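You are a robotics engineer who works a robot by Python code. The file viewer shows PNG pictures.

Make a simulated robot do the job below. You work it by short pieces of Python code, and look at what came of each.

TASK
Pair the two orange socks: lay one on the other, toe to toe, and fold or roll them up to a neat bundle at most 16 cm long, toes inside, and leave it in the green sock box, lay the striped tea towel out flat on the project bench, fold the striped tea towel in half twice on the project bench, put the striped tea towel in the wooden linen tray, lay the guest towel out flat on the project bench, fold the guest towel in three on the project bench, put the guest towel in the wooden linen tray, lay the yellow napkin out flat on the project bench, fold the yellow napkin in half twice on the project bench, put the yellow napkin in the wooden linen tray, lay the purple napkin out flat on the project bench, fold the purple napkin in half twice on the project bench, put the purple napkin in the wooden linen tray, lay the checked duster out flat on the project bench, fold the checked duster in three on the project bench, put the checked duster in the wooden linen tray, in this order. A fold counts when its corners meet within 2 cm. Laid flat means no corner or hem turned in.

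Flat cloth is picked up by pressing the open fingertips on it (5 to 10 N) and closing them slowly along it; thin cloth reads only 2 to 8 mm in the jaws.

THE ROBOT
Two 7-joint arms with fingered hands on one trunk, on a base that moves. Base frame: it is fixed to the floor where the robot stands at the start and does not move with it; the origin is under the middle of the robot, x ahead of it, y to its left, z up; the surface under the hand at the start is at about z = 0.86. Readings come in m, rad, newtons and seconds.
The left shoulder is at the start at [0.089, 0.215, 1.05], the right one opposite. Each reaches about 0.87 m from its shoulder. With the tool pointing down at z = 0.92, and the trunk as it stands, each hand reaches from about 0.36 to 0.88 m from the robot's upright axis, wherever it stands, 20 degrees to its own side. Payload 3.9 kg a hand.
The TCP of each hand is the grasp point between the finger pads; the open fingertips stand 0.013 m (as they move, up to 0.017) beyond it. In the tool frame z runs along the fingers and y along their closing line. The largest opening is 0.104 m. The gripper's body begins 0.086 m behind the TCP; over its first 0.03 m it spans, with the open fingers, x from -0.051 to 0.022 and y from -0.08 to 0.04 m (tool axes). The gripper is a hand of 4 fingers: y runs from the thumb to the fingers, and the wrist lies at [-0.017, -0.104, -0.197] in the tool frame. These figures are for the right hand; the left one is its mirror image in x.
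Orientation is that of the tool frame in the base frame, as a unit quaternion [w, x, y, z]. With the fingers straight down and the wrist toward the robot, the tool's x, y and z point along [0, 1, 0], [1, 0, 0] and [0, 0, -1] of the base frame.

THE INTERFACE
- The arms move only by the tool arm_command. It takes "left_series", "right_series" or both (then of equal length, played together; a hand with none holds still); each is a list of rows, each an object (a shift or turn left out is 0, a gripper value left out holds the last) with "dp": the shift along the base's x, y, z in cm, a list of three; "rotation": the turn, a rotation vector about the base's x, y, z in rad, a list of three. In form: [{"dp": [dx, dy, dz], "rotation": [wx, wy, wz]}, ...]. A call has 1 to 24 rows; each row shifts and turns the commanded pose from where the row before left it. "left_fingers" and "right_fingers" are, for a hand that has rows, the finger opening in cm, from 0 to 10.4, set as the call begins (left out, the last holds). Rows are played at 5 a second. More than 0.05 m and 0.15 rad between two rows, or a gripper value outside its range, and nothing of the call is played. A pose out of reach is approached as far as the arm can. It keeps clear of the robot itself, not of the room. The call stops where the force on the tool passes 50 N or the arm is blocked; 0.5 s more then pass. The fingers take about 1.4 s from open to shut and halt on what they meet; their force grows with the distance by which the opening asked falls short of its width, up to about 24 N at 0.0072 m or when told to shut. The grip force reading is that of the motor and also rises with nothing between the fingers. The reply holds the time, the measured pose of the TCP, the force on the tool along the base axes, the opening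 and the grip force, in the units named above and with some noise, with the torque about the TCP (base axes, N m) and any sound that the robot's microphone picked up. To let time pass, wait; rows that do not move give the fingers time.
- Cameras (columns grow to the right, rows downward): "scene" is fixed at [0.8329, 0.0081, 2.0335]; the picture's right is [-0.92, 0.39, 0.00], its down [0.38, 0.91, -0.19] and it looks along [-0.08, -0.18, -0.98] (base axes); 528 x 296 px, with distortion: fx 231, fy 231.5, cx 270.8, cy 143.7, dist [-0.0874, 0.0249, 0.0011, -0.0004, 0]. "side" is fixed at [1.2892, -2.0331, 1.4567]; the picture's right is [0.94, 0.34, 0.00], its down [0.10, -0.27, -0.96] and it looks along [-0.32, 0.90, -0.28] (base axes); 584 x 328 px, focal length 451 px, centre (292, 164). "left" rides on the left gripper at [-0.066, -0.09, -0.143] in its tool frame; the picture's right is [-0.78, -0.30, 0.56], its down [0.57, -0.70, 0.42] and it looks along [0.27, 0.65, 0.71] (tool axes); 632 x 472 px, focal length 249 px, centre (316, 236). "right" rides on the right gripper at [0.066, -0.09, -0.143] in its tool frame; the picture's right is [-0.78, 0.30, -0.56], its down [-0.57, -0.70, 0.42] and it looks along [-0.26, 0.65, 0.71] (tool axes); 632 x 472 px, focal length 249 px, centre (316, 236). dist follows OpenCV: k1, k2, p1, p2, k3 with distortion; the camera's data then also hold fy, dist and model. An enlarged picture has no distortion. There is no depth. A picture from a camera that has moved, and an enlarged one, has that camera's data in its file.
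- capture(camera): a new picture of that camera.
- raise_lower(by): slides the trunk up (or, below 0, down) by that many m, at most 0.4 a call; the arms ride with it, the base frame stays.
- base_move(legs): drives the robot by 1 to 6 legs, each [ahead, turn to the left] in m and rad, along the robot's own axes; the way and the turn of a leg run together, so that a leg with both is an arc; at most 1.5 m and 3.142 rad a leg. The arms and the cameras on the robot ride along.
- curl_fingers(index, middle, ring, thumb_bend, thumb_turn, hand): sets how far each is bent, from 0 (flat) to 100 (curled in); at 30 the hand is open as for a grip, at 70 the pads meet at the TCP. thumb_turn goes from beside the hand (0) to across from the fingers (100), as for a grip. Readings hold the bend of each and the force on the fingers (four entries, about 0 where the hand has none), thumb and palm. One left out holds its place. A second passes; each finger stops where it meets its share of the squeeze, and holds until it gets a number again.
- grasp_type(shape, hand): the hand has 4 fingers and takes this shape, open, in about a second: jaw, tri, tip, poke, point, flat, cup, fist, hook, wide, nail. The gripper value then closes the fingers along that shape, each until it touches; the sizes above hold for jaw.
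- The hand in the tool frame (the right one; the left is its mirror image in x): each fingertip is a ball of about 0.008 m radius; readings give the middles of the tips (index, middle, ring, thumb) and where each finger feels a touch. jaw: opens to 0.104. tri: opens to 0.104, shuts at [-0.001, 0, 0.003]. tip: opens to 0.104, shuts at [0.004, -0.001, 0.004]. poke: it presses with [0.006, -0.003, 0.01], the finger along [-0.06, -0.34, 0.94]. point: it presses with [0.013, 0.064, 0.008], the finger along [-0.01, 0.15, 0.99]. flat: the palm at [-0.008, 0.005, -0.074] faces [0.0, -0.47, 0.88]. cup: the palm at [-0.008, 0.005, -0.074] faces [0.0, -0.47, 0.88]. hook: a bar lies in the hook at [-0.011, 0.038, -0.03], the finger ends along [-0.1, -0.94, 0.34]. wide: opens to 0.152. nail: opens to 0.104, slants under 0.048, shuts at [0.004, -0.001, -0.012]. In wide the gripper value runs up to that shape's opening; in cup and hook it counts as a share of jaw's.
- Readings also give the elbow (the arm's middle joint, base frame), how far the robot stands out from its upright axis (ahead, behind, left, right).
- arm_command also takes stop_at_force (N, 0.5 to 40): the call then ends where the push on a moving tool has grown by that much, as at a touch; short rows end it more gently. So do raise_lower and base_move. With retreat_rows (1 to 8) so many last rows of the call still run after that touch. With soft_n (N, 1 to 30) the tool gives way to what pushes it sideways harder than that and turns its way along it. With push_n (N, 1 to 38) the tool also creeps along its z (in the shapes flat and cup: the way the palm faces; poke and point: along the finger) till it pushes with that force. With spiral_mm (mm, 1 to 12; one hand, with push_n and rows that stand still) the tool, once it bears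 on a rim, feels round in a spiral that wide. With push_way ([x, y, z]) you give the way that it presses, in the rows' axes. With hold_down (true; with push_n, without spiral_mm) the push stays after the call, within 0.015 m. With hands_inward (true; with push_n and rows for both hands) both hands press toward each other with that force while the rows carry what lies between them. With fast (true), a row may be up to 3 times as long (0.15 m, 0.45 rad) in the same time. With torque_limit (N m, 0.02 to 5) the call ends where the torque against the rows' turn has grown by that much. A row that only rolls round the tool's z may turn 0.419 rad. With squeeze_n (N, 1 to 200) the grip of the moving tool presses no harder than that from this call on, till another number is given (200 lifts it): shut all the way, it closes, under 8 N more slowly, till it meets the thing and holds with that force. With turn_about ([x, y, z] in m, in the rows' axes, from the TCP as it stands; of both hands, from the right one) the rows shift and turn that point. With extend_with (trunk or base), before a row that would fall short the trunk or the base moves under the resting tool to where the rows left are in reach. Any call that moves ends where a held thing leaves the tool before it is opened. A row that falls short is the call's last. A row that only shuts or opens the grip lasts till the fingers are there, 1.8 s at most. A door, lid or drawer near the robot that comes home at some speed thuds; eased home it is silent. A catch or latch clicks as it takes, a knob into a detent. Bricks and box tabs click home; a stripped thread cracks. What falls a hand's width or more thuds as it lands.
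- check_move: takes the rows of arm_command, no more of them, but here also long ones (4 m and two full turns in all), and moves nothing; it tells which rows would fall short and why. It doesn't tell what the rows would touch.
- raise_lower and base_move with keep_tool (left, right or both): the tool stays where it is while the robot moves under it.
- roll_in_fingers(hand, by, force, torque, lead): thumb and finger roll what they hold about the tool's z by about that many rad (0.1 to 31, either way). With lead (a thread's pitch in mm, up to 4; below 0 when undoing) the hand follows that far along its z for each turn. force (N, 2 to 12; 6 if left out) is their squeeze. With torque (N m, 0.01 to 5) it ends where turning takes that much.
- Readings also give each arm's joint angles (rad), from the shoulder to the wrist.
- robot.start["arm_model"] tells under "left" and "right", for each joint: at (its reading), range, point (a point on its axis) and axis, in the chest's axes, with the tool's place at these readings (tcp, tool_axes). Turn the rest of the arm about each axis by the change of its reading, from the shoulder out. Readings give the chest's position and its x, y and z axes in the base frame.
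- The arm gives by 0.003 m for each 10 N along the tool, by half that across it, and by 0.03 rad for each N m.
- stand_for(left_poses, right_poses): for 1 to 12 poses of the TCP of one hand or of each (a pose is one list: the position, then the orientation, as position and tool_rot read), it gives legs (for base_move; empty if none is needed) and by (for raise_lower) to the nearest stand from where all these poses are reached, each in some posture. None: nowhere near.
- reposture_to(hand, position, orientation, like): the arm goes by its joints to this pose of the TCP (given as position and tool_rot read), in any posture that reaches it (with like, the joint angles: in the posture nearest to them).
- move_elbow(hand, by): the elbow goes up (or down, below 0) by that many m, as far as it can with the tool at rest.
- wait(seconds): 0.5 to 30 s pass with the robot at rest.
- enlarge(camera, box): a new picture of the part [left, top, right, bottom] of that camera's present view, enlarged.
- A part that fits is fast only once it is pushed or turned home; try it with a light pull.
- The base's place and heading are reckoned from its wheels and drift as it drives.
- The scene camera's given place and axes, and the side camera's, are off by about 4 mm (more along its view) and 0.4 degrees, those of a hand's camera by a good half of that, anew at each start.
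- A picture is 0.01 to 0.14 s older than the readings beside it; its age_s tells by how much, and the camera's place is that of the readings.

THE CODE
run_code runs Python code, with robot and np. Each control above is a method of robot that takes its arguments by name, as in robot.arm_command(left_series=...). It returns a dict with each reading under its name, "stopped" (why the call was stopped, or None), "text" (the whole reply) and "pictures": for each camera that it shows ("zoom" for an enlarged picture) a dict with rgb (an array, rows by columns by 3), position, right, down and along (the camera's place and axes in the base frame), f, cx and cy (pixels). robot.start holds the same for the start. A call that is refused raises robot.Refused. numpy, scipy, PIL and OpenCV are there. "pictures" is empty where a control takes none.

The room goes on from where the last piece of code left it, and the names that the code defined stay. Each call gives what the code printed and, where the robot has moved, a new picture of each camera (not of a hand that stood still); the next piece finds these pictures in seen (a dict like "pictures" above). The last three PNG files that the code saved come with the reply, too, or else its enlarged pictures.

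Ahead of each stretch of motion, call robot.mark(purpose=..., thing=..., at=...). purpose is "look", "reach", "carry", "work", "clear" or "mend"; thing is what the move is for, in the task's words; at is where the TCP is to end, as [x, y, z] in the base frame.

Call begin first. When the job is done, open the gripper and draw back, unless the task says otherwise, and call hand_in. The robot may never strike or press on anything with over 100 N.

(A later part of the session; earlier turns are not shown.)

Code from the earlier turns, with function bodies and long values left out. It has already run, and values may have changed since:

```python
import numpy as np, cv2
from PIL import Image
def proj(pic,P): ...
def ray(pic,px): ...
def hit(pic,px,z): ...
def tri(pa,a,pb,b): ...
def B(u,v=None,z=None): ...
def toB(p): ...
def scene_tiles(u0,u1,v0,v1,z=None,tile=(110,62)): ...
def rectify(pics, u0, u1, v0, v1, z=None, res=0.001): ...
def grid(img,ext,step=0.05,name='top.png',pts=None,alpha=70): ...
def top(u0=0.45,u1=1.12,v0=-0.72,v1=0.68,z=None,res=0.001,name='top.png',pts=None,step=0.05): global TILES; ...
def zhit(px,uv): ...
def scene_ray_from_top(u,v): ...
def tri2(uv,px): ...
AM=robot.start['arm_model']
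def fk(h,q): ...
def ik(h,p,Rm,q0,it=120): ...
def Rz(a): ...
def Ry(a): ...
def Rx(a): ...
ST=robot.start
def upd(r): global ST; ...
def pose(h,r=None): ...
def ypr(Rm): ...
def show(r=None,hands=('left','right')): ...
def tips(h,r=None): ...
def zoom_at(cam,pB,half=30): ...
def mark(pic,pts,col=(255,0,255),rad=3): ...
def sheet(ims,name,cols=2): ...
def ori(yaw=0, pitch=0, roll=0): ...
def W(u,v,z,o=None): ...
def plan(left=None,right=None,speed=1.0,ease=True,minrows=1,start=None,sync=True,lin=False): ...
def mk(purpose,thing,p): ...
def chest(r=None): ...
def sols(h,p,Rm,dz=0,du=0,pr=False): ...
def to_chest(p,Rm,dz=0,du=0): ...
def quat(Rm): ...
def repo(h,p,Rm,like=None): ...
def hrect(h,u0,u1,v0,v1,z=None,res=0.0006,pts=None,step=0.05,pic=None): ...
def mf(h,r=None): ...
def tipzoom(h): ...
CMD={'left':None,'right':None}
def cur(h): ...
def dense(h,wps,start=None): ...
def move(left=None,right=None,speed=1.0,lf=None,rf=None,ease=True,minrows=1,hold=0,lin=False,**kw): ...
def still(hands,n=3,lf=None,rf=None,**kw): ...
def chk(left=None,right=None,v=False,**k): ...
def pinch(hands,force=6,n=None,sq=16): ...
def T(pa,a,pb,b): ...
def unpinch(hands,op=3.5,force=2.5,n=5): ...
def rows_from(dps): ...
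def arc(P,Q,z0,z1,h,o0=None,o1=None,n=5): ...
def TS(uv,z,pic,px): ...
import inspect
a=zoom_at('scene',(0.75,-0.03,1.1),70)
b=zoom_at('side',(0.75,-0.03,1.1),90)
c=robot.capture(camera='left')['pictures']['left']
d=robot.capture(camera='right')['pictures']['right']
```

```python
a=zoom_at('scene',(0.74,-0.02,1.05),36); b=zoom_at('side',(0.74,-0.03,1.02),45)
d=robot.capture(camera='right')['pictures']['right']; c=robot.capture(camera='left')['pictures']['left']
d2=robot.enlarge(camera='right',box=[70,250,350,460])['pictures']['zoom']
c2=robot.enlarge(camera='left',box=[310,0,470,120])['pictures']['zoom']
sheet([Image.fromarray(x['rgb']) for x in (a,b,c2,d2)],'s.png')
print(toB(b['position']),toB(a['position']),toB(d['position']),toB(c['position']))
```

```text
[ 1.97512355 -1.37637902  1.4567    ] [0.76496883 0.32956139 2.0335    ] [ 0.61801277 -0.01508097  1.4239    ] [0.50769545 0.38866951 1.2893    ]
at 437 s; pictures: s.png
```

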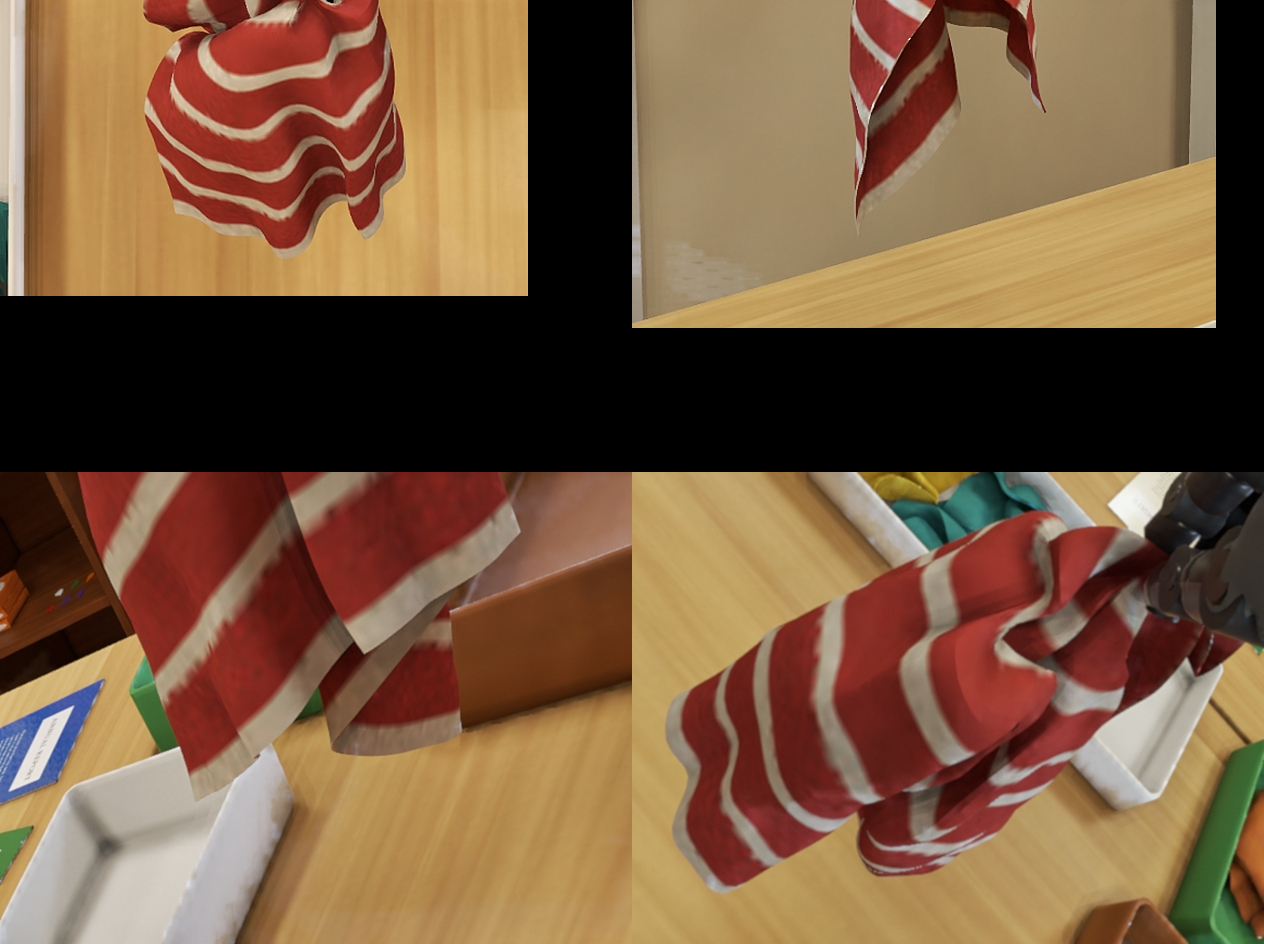

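```python
for s in [(226,235),(413,112),(328,105),(375,52)]:
    for l in [(195,328),(360,180),(520,60),(460,261),(335,278),(258,285)]:
        p,e=T(b,s,c2,l)
        if e<0.012: print(s,l,p,e)
print()
for s in [(175,212),(287,258),(368,238),(405,170),(145,105),(345,197),(262,238)]:
    for l in [(195,328),(360,180),(520,60),(460,261),(335,278),(258,285)]:
        p,e=T(a,s,c2,l)
        if e<0.008: print(s,l,p,e)
```

```text
(226, 235) (360, 180) [ 0.779 -0.132  1.002] 0.0027
(226, 235) (460, 261) [ 0.719 -0.074  0.981] 0.0031
(413, 112) (195, 328) [0.786 0.029 1.054] 0.0043
(328, 105) (335, 278) [0.724 0.019 1.051] 0.0018
(375, 52) (258, 285) [0.73  0.057 1.082] 0.0024

(175, 212) (195, 328) [0.796 0.014 1.045] 0.0016
(287, 258) (258, 285) [0.73  0.055 1.082] 0.0013
(368, 238) (360, 180) [0.684 0.049 1.102] 0.0022
(145, 105) (258, 285) [ 0.817 -0.072  1.001] 0.0024
(345, 197) (360, 180) [0.697 0.021 1.087] 0.0054
(345, 197) (460, 261) [ 0.688 -0.002  1.028] 0.0061
(262, 238) (258, 285) [0.743 0.038 1.07 ] 0.002
at 437 s; pictures: none, as the robot has not moved
```

```python
R_=[W(0.80,0.06,1.25,ori(20,12)),W(0.805,0.10,1.17,ori(18,10)),W(0.75,0.12,1.08,ori(15,6)),W(0.65,0.13,0.99,ori(12,3)),W(0.55,0.13,0.915,ori(10,0))]
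if chk(None,R_):
    mk('carry','striped tea towel',R_[-1][0])
    move(None,R_,speed=0.7,hold=1); show()
    img,ext=top(0.45,0.95,-0.2,0.5,res=0.0007)
```

```text
t 441.4 stopped None
 left  p [0.6191 0.3795 1.1465] ypr [-40.4  -0.5   0.1] F [-0.3 -0.3  0.6] open 0.0233 gf 0.0 ff [0.1, 0.0, 0.0, 0.1, 0.0, 0.0] elb [0.22 0.56 1.42]
 right p [0.5491 0.1264 0.9146] ypr [10.1  0.1  0.2] F [ 0.8 -0.9  0.3] open 0.0 gf 20.2 ff [0.0, 0.1, 0.1, 0.0, 0.0, 0.1] elb [ 0.4  -0.25  1.09]
at 441 s; pictures: scene, right, side, top.png
```

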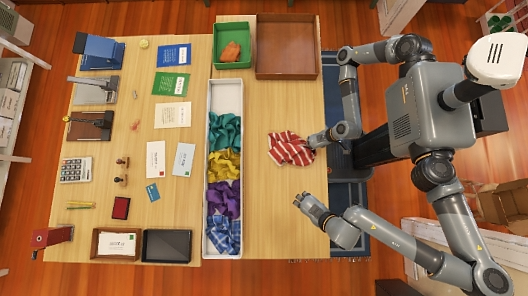

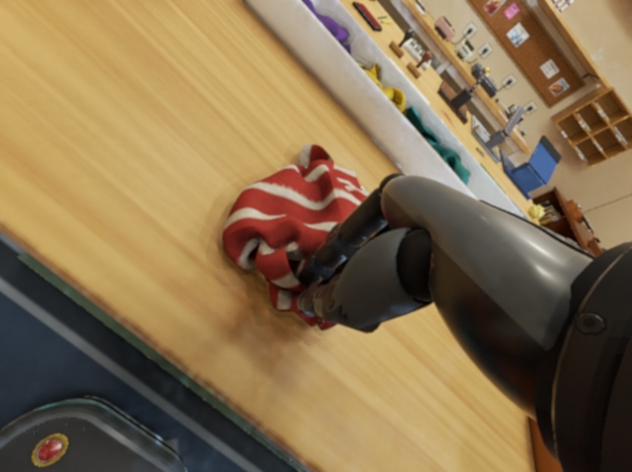

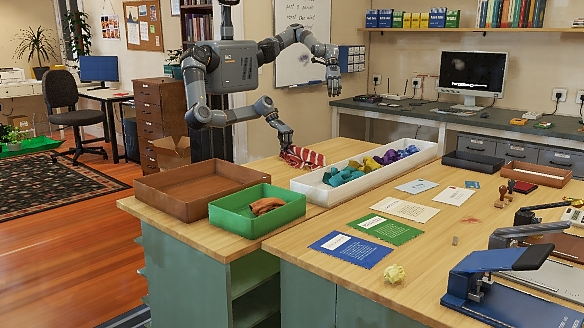

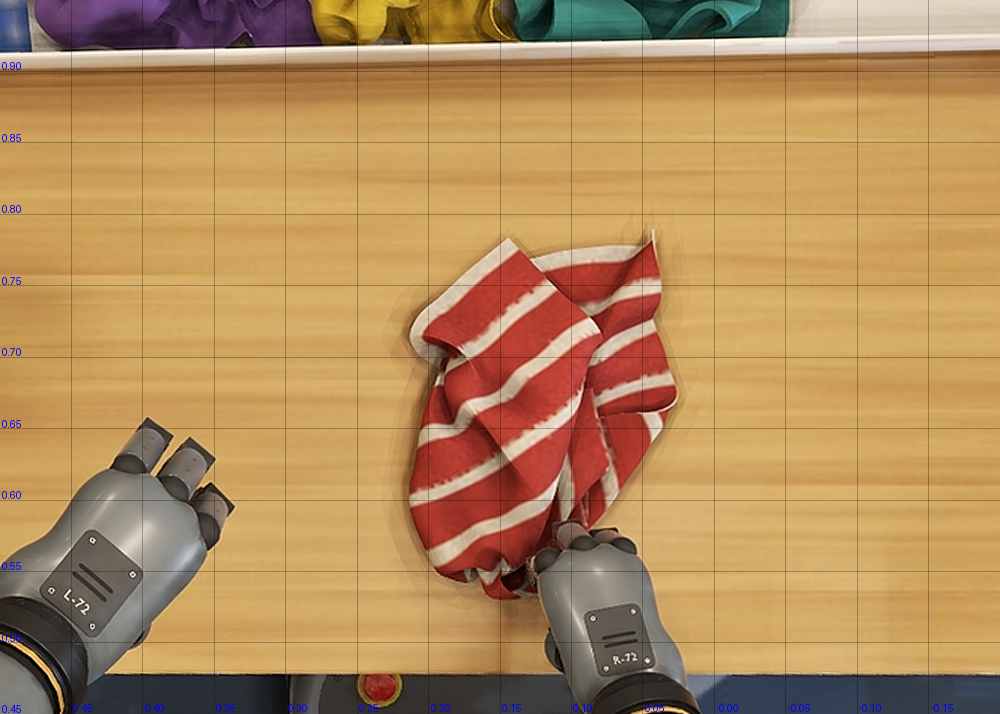

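```python
a=zoom_at('scene',(0.74,0.10,0.87),26); b=zoom_at('side',(0.72,0.10,0.89),34)
c=robot.capture(camera='left')['pictures']['left']
px,_=proj(c,B(0.75,0.1,0.87)); print(px)
l=int(np.clip(px[0]-60,0,512)); t=int(np.clip(px[1]-45,0,382))
c2=robot.enlarge(camera='left',box=[l,t,l+120,t+90])['pictures']['zoom']
sheet([Image.fromarray(x['rgb']) for x in (a,b,c2,c)],'s.png')
```

```text
[398.97741105 180.7344617 ]
at 441 s; pictures: s.png
```

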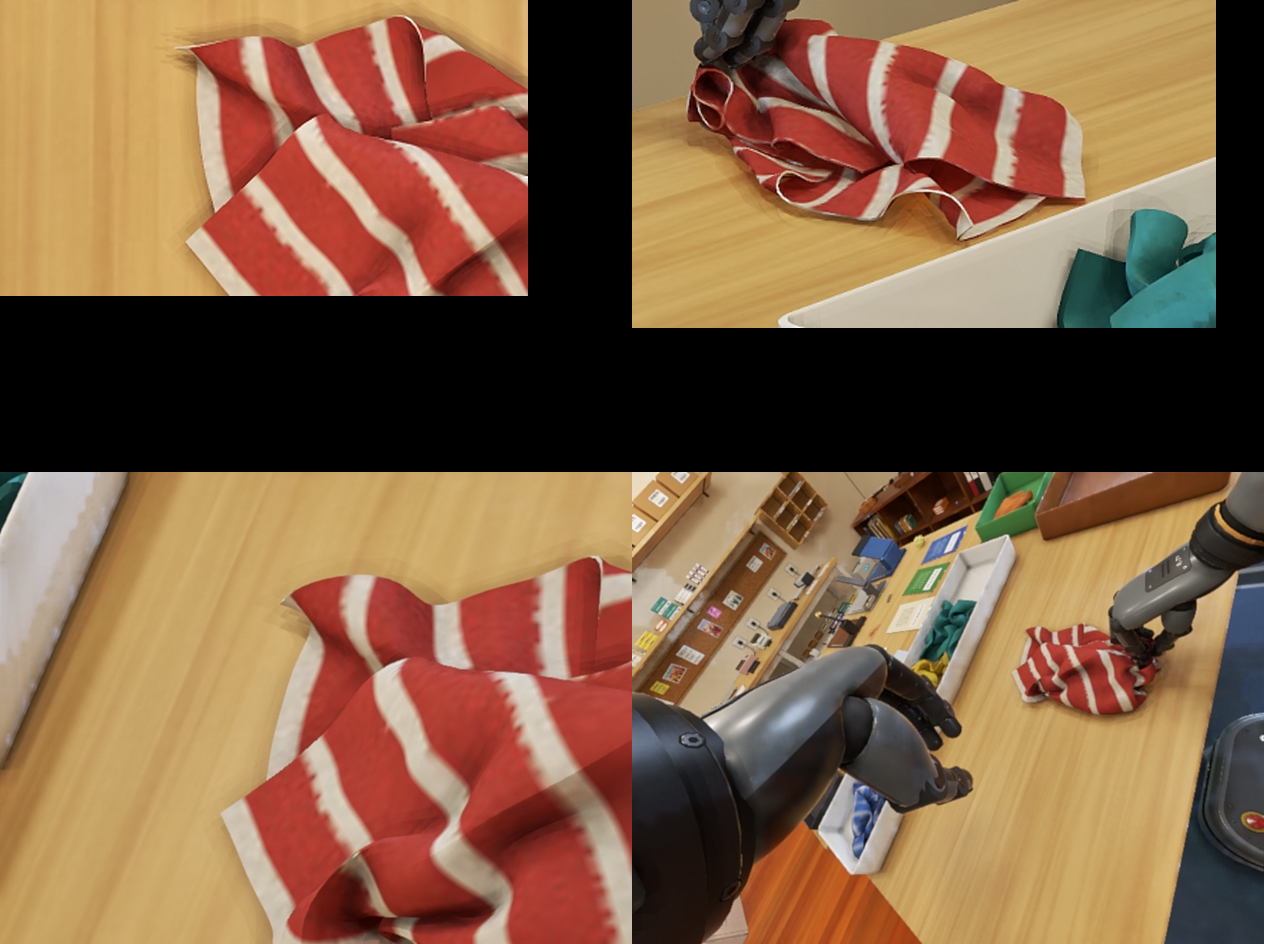

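```python
print(T(a,(186,242),c2,(221,343)),T(a,(186,242),b,(452,198)),T(c2,(221,343),b,(452,198)))
print(T(a,(177,47),c2,(281,131)),T(a,(177,47),b,(326,239)),T(c2,(281,131),b,(326,239)))
print('flap edge',T(a,(318,115),c2,(403,186)))
print('arch',T(a,(252,37),c2,(360,103)),T(a,(252,37),b,(295,180)))
print('lower hem',toB(hit(a,(214,208),0.863)),toB(hit(a,(198,120),0.863)),toB(hit(c2,(268,305),0.863)))
print(tips('left')); print(ST['left_fingertips'], ST['left_opening']); print([k for k in ST.keys()])
print(ST['left_joint angles'] if 'left_joint angles' in ST else '')
```

```text
(array([0.783, 0.144, 0.859]), np.float64(0.0003)) (array([0.784, 0.147, 0.875]), np.float64(0.002)) (array([0.777, 0.153, 0.872]), np.float64(0.0057))
(array([0.788, 0.045, 0.869]), np.float64(0.0006)) (array([0.787, 0.046, 0.877]), np.float64(0.0029)) (array([0.783, 0.049, 0.875]), np.float64(0.0014))
flap edge (array([0.717, 0.084, 0.884]), np.float64(0.0018))
arch (array([0.75 , 0.042, 0.881]), np.float64(0.0005)) (array([0.754, 0.05 , 0.901]), np.float64(0.0095))
lower hem [0.76901068 0.12719059 0.863     ] [0.77727282 0.0815991  0.863     ] [0.7661127 0.1270509 0.863    ]
[[0.62843969 0.35976421 1.14225513]
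 [0.64224132 0.37349283 1.14190855]
 [0.65462673 0.39025347 1.1466385 ]
 [0.60314594 0.39300131 1.14301795]]
[[-0.009, 0.0199, 0.0044], [0.0104, 0.0215, 0.0048], [0.0312, 0.0201, 0.0001], [-0.0001, -0.0209, 0.0033]] 0.0233
['stopped', 'text', 'time', 'left_position', 'left_tool_rot', 'left_ft_force', 'left_wrist_torque', 'left_opening', 'left_gripper_force', 'left_shape', 'left_bend', 'left_finger forces', 'left_fingertips', 'left_joint angles', 'left_elbow', 'right_position', 'right_tool_rot', 'right_ft_force', 'right_wrist_torque', 'right_opening', 'right_gripper_force', 'right_shape', 'right_bend', 'right_finger forces', 'right_fingertips', 'right_joint angles', 'right_elbow', "right joints allow a turn about the tool's z of", 'trunk travel left (down, up)', 'robot x, y, heading', 'stands out', 'chest position', 'chest axes', 'pictures']
[1.456, 2.1, -1.545, 2.416, 1.899, -0.681, -0.202]
at 441 s; pictures: none, as the robot has not moved
```

```python
print(np.round(AM['left']['range'],2).tolist()); print(np.round(AM['right']['range'],2).tolist())
print(ST['right_joint angles'], toB(ST['chest position']), ST['trunk travel left (down, up)'])
for p,o in [((0.775,0.148,0.93),ori(-10)),((0.775,0.148,0.875),ori(-10)),((0.78,0.3,0.9),ori(0)),((0.7,0.35,1.2),ori(0)),((0.52,0.35,0.875),ori(0))]:
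    print(p); s=sols('left',np.array(p),o,pr=True)
print(chk([W(0.75,0.18,0.98,ori(-15)),W(0.775,0.148,0.90,ori(-10))],[W(0.56,0.08,0.97),W(0.70,-0.05,0.97,ori(15))],v=True))
```

```text
[[-1.15, 2.97], [-0.4, 2.57], [-2.57, 2.57], [0.03, 2.51], [-2.86, 2.86], [-2.01, 2.01], [-3.0, 3.0]]
[[-1.15, 2.97], [-0.4, 2.57], [-2.57, 2.57], [0.03, 2.51], [-2.86, 2.86], [-2.01, 2.01], [-3.0, 3.0]]
[0.531, 0.511, -1.442, 2.07, -0.072, -1.501, 1.47] [0.17083625 0.0722882  1.3206    ] [-0.767, 0.173]
(0.775, 0.148, 0.93)
   [ 0.33  0.16 -0.5   1.62  0.03 -1.22  0.46] elb [0.36 0.32 1.06] margin 0.56 j 2
   [ 0.47  0.46 -0.77  1.67  0.22 -1.17  0.76] elb [0.4  0.39 1.09] margin 0.84 j 6
   [ 0.67  0.69 -1.06  1.71  0.37 -1.07  1.04] elb [0.44 0.44 1.15] margin 0.8 j 4
   [ 0.97  0.83 -1.44  1.74  0.47 -0.93  1.33] elb [0.48 0.45 1.23] margin 0.78 j 4
   [ 0.51  0.51 -0.83  1.68  0.26 -1.15  0.82] elb [0.41 0.41 1.1 ] margin 0.83 j 4
   [ 0.64  0.66 -1.02  1.7   0.35 -1.09  1.  ] elb [0.43 0.43 1.14] margin 0.81 j 4
(0.775, 0.148, 0.875)
   [ 0.29  0.12 -0.51  1.48 -0.02 -1.07  0.45] elb [0.35 0.31 1.05] margin 0.52 j 2
   [ 0.42  0.39 -0.78  1.53  0.15 -1.04  0.75] elb [0.39 0.38 1.08] margin 0.8 j 2
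   [ 0.62  0.61 -1.09  1.56  0.28 -0.96  1.04] elb [0.43 0.42 1.13] margin 0.95 j 4
   [ 0.9   0.75 -1.47  1.59  0.37 -0.84  1.36] elb [0.47 0.44 1.2 ] margin 0.92 j 4
   [ 0.44  0.42 -0.81  1.53  0.16 -1.03  0.78] elb [0.39 0.38 1.08] margin 0.82 j 2
   [ 0.55  0.55 -0.99  1.55  0.25 -0.99  0.96] elb [0.41 0.41 1.11] margin 0.95 j 2
(0.78, 0.3, 0.9)
   [ 0.21  0.29 -0.28  1.63  0.11 -1.13  0.38] elb [0.33 0.37 1.05] margin 0.69 j 2
   [ 0.29  0.62 -0.57  1.66  0.28 -1.05  0.7 ] elb [0.35 0.44 1.1 ] margin 0.85 j 4
   [ 0.49  0.9  -0.92  1.7   0.39 -0.92  1.02] elb [0.38 0.5  1.16] margin 0.82 j 4
   [ 0.81  1.08 -1.37  1.72  0.44 -0.77  1.35] elb [0.42 0.51 1.24] margin 0.79 j 4
   [ 0.3   0.63 -0.58  1.66  0.28 -1.04  0.71] elb [0.35 0.45 1.1 ] margin 0.85 j 4
   [ 0.47  0.89 -0.9   1.7   0.39 -0.93  1.01] elb [0.38 0.49 1.16] margin 0.82 j 4
(0.7, 0.35, 1.2)
   [ 0.45  0.56  0.02  2.25  0.54 -1.95  0.44] elb [0.4  0.44 1.12] margin 0.05 j 6
   [ 0.39  1.09 -0.11  2.29  0.93 -1.63  0.77] elb [0.35 0.54 1.21] margin 0.22 j 4
   [ 0.51  1.59 -0.36  2.32  1.18 -1.23  0.97] elb [0.32 0.58 1.34] margin 0.19 j 4
   [ 1.1   1.8  -1.02  2.36  1.24 -1.03  1.04] elb [0.31 0.57 1.41] margin 0.15 j 4
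   [ 0.41  1.36 -0.19  2.31  1.07 -1.42  0.88] elb [0.33 0.57 1.28] margin 0.21 j 4
   [ 0.76  1.74 -0.66  2.34  1.23 -1.09  1.02] elb [0.31 0.57 1.39] margin 0.17 j 4
(0.52, 0.35, 0.875)
   [-0.68  0.33 -0.23  2.29  0.03 -0.93  0.24] elb [0.07 0.37 1.09] margin 0.22 j 4
   [-0.64  0.72 -0.35  2.29 -0.03 -0.84  0.68] elb [0.09 0.47 1.14] margin 0.23 j 4
   [-0.42  1.3  -0.67  2.27 -0.2  -0.75  1.41] elb [0.18 0.57 1.23] margin 0.25 j 4
   [ 0.26  1.59 -1.43  2.26 -0.38 -0.75  1.93] elb [0.28 0.58 1.3 ] margin 0.25 j 4
   [-0.67  0.44 -0.26  2.29  0.02 -0.91  0.36] elb [0.07 0.4  1.1 ] margin 0.22 j 4
   [-0.58  0.98 -0.45  2.28 -0.09 -0.79  0.99] elb [0.12 0.52 1.18] margin 0.24 j 4
14 rows: every row is in reach
True
at 441 s; pictures: scene, side
```

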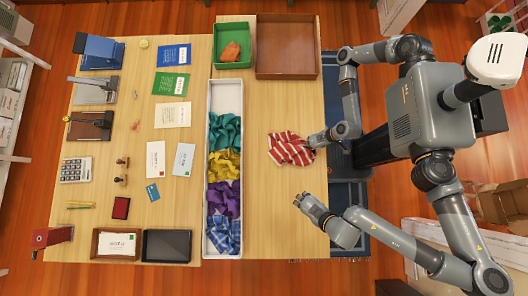

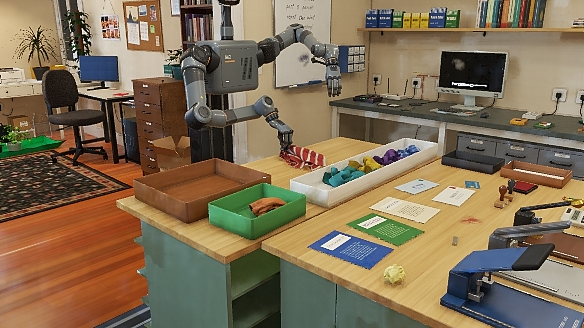

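```python
mk('clear','striped tea towel',(0.73,-0.05,0.96))
still(['right'],3,rf=4.0)
move(None,[W(0.55,0.11,0.965),W(0.63,0.02,0.985,ori(12)),W(0.73,-0.05,0.96,ori(10))],speed=0.9)
mk('reach','striped tea towel',(0.772,0.15,0.875))
repo('left',np.array([0.765,0.165,0.95]),ori(-8),like=[0.47,0.46,-0.77,1.67,0.22,-1.17,0.76]); CMD['left']=None
show()
img,ext=top(0.45,0.95,-0.2,0.5,res=0.0007)
im=hrect('left',0.65,0.87,0.0,0.28,z=0.868,res=0.0005,step=0.02); im2=hrect('right',0.65,0.87,-0.06,0.22,z=0.868,res=0.0005,step=0.02)
sheet([im,im2],'s.png')
```

```text
t 448.8 stopped None
 left  p [0.7659 0.166  0.951 ] ypr [-7.8  0.3  0. ] F [-0.2  0.1 -0.5] open 0.0233 gf 0.0 ff [0.0, 0.0, 0.1, 0.0, 0.0, 0.1] elb [0.39 0.4  1.09]
 right p [ 0.7315 -0.0499  0.9609] ypr [10.1 -0.3  0. ] F [ 0.1  0.  -0.5] open 0.0397 gf 0.0 ff [0.0, 0.0, 0.0, 0.1, 0.0, 0.0] elb [ 0.41 -0.35  1.17]
at 449 s; pictures: scene, right, left, side, top.png, s.png
```

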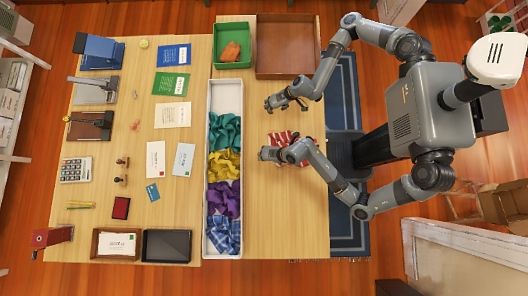

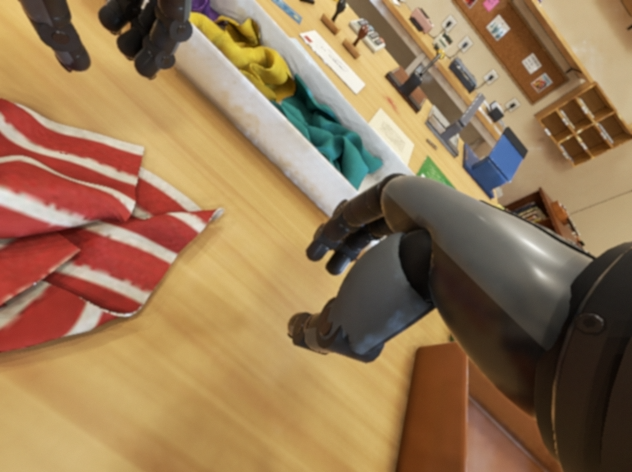

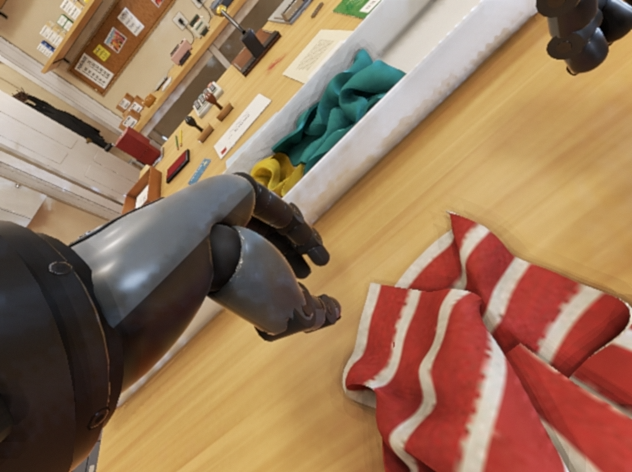

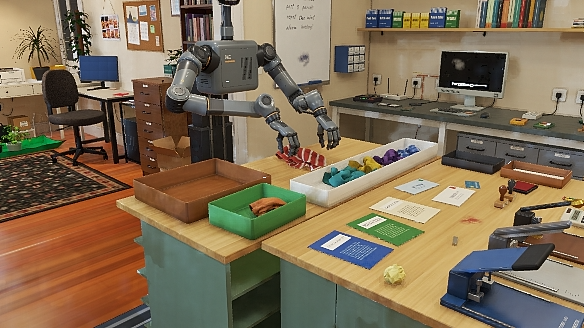

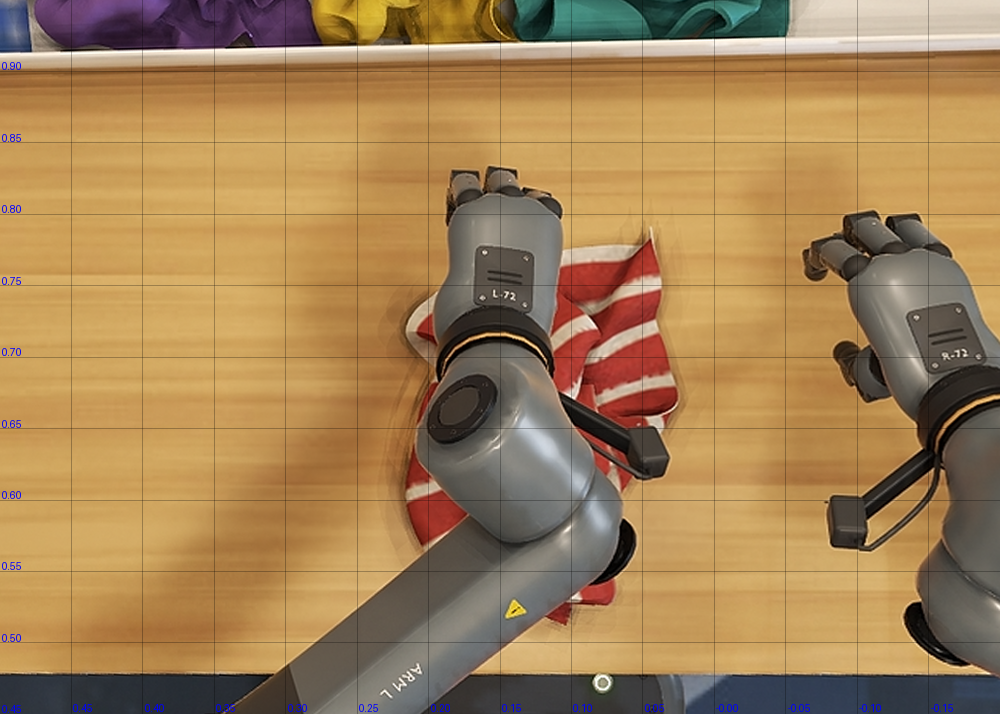

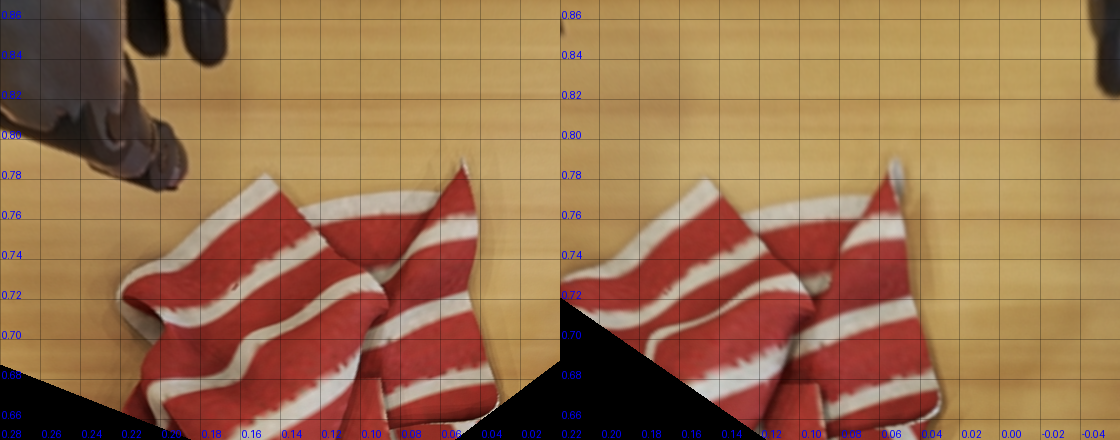

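```python
move([W(0.776,0.149,0.905,ori(-5)),W(0.777,0.148,0.879)],None,speed=0.6,lf=3.0)
show(hands=('left',))
pinch(['left'],6)
z1=tipzoom('left')
mk('work','striped tea towel',(0.785,0.17,0.915))
move([W(0.785,0.17,0.915)],None,speed=0.5,squeeze_n=18,minrows=4,hold=1)
show(hands=('left',))
z2=tipzoom('left'); b=zoom_at('side',(0.76,0.13,0.89),30); d=zoom_at('right',(0.77,0.15,0.89),90)
print(type(z1))
sheet([z if isinstance(z,Image.Image) else Image.fromarray(z['rgb']) for z in (z1,z2,b,d)],'s.png')
```

```text
t 450.0 stopped None
 left  p [0.7767 0.1472 0.8773] ypr [-5.1 -0.2  0.1] F [ 1.3  0.5 -0.4] open 0.028 gf 0.1 ff [0.0, 0.0, 0.0, 0.0, 0.1, 0.0] elb [0.39 0.37 1.08]
pinch [('left', np.float64(0.8742), 0.0001, 6.6, [-1.4, 0.2, 5.4])]
t 454.5 stopped None
 left  p [0.7847 0.171  0.9136] ypr [-5.1 -0.2  0.1] F [-0.9 -0.8  0.6] open 0.0001 gf 17.6 ff [0.0, 0.1, 0.0, 0.0, 0.1, 0.1] elb [0.39 0.39 1.08]
<class 'dict'>
at 455 s; pictures: scene, left, side, s.png
```

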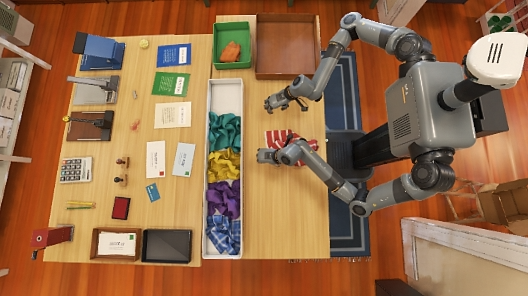

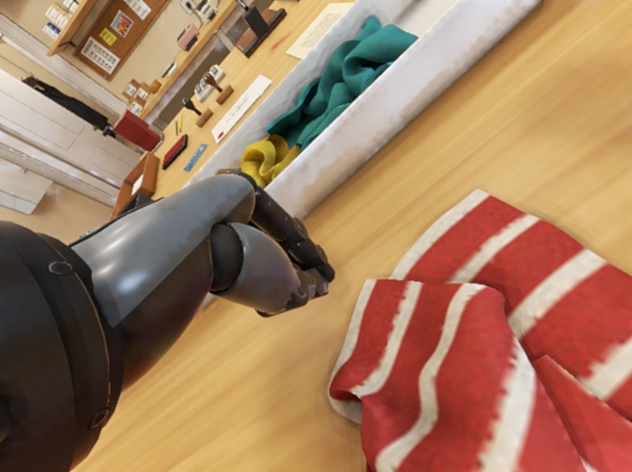

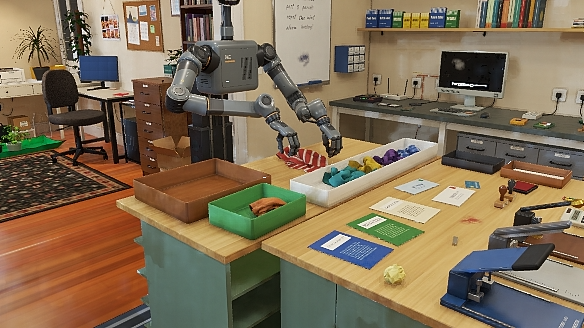

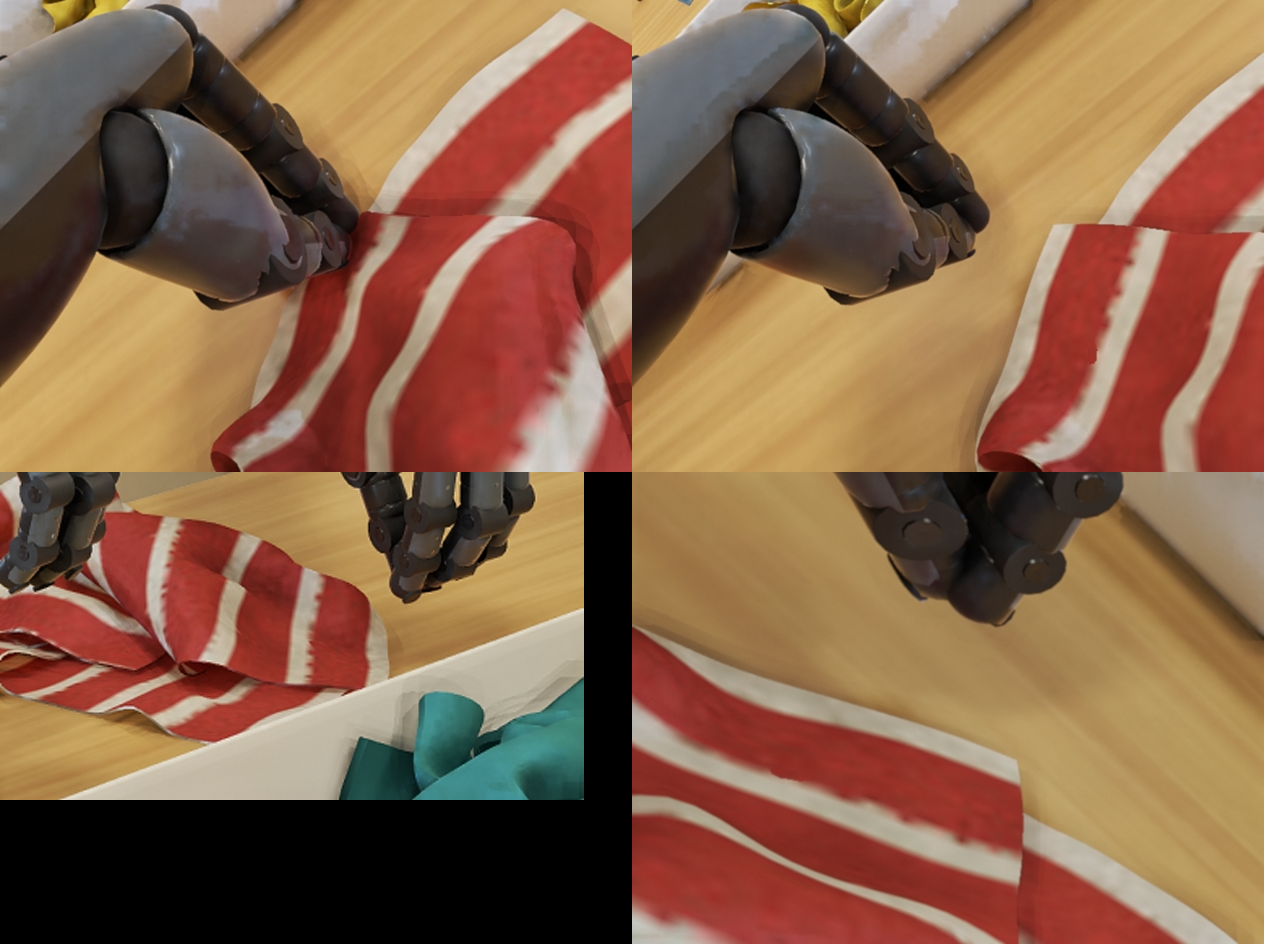

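```python
im=hrect('left',0.67,0.87,0.0,0.28,z=0.865,res=0.0004,step=0.02); im2=hrect('right',0.67,0.87,-0.02,0.26,z=0.865,res=0.0004,step=0.02)
sheet([im,im2],'s.png')
img,ext=top(0.45,0.95,-0.1,0.4,res=0.0007)
```

```text
at 459 s; pictures: s.png, top.png
```

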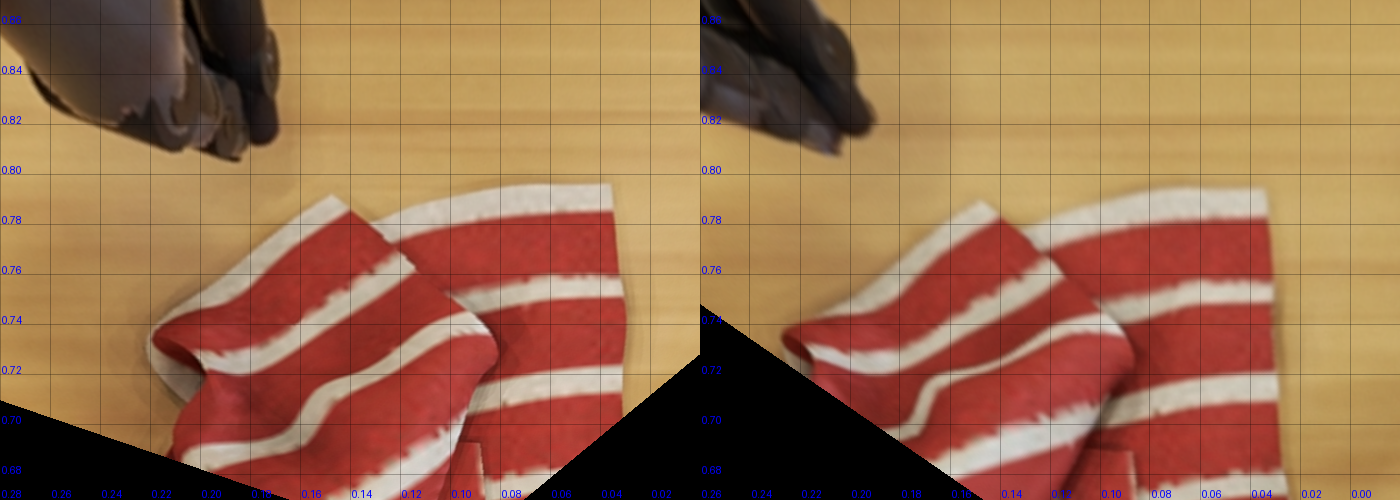

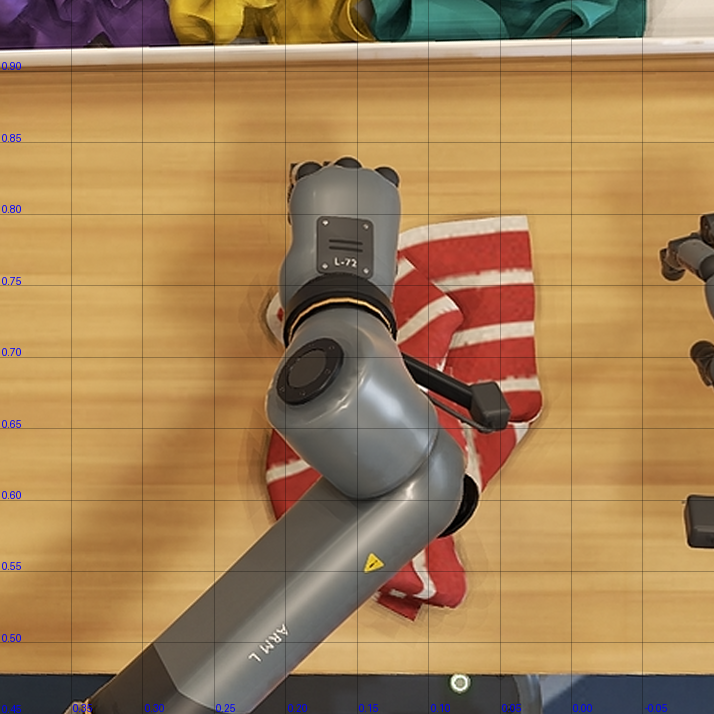

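```python
mk('mend','striped tea towel',(0.751,0.148,0.876))
move([W(0.757,0.151,0.915,ori(-5,-2)),W(0.751,0.148,0.881,ori(-5,-2))],None,speed=0.6,lf=3.4,minrows=5)
show(hands=('left',))
pinch(['left'],7)
z1=tipzoom('left')
move([W(0.762,0.165,0.925,ori(-10,0))],None,speed=0.5,squeeze_n=18,minrows=4,hold=1)
show(hands=('left',))
z2=tipzoom('left'); b=zoom_at('side',(0.76,0.13,0.89),30); d=zoom_at('right',(0.76,0.15,0.89),90)
sheet([Image.fromarray(z['rgb']) for z in (z1,z2,b,d)],'s.png')
```

```text
t 460.1 stopped None
 left  p [0.7517 0.1478 0.8777] ypr [-5.1  2.1 -0.1] F [-1.5 -0.1 -0.9] open 0.0327 gf 0.1 ff [0.0, 0.0, 0.1, 0.0, 0.1, 0.1] elb [0.38 0.38 1.07]
pinch [('left', np.float64(0.8761), 0.0001, 7.3, [1.2, -0.4, 7.0])]
t 464.4 stopped None
 left  p [0.7617 0.165  0.9232] ypr [-9.8  0.4  0.2] F [-0.3 -0.8 -1. ] open 0.0001 gf 18.0 ff [0.0, 0.0, 0.1, 0.0, 0.0, 0.0] elb [0.38 0.4  1.08]
at 464 s; pictures: scene, left, side, s.png
```

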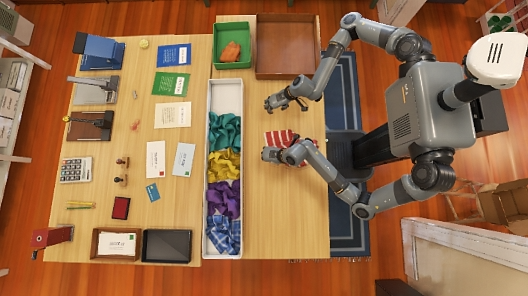

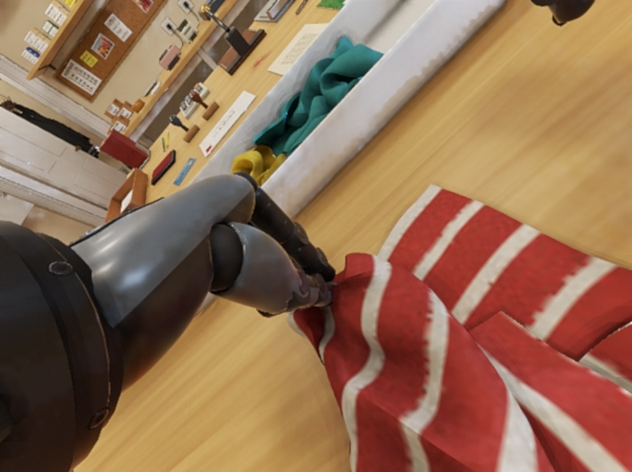

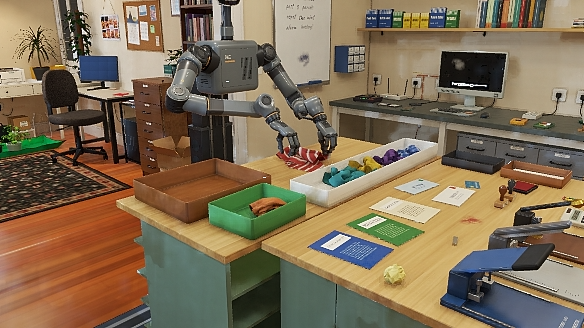

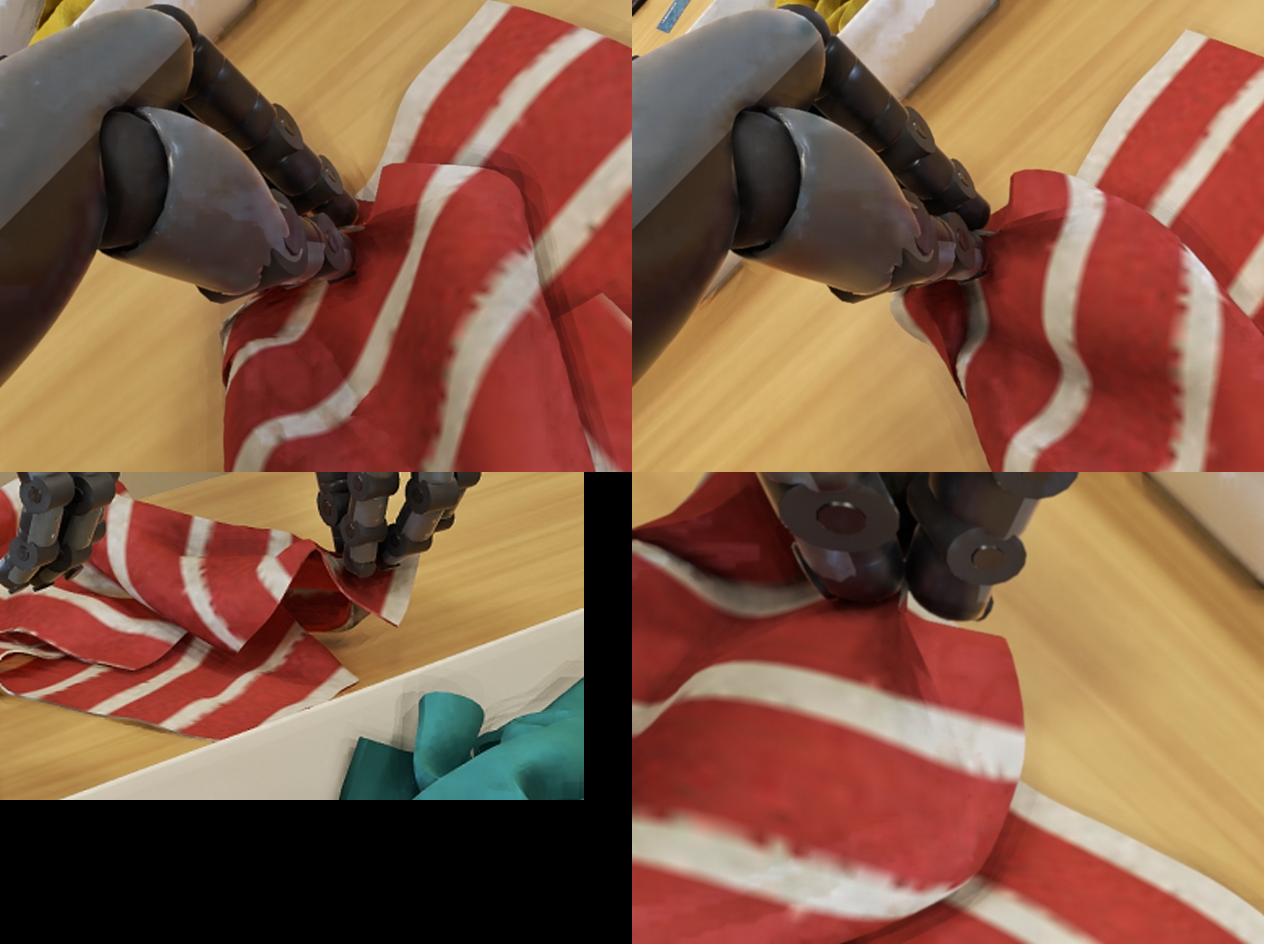

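```python
L_=[W(0.77,0.23,0.945,ori(-15)),W(0.77,0.30,0.94,ori(-20))]
R_=[W(0.742,-0.02,0.955,ori(20)),W(0.752,0.03,0.935,ori(30))]
if chk(L_,R_):
    mk('work','striped tea towel',L_[-1][0])
    move(L_,R_,speed=0.6,rf=3.2,hold=1); show()
    im=hrect('right',0.62,0.87,-0.02,0.33,z=0.865,res=0.0005,step=0.02); im.save('s.png')
    img,ext=top(0.45,0.95,-0.1,0.5,res=0.0007)
```

```text
t 466.2 stopped None
 left  p [0.7692 0.2989 0.9409] ypr [-19.7   0.3   0.1] F [-0.7 -0.3 -0.2] open 0.0001 gf 18.1 ff [0.1, 0.1, 0.0, 0.0, 0.1, 0.1] elb [0.35 0.48 1.12]
 right p [0.7504 0.0311 0.9357] ypr [29.9  0.3 -0.2] F [0.7 0.5 0.5] open 0.0335 gf 0.1 ff [0.0, 0.1, 0.0, 0.1, 0.0, 0.0] elb [ 0.45 -0.3   1.17]
at 466 s; pictures: scene, right, left, side, s.png, top.png
```

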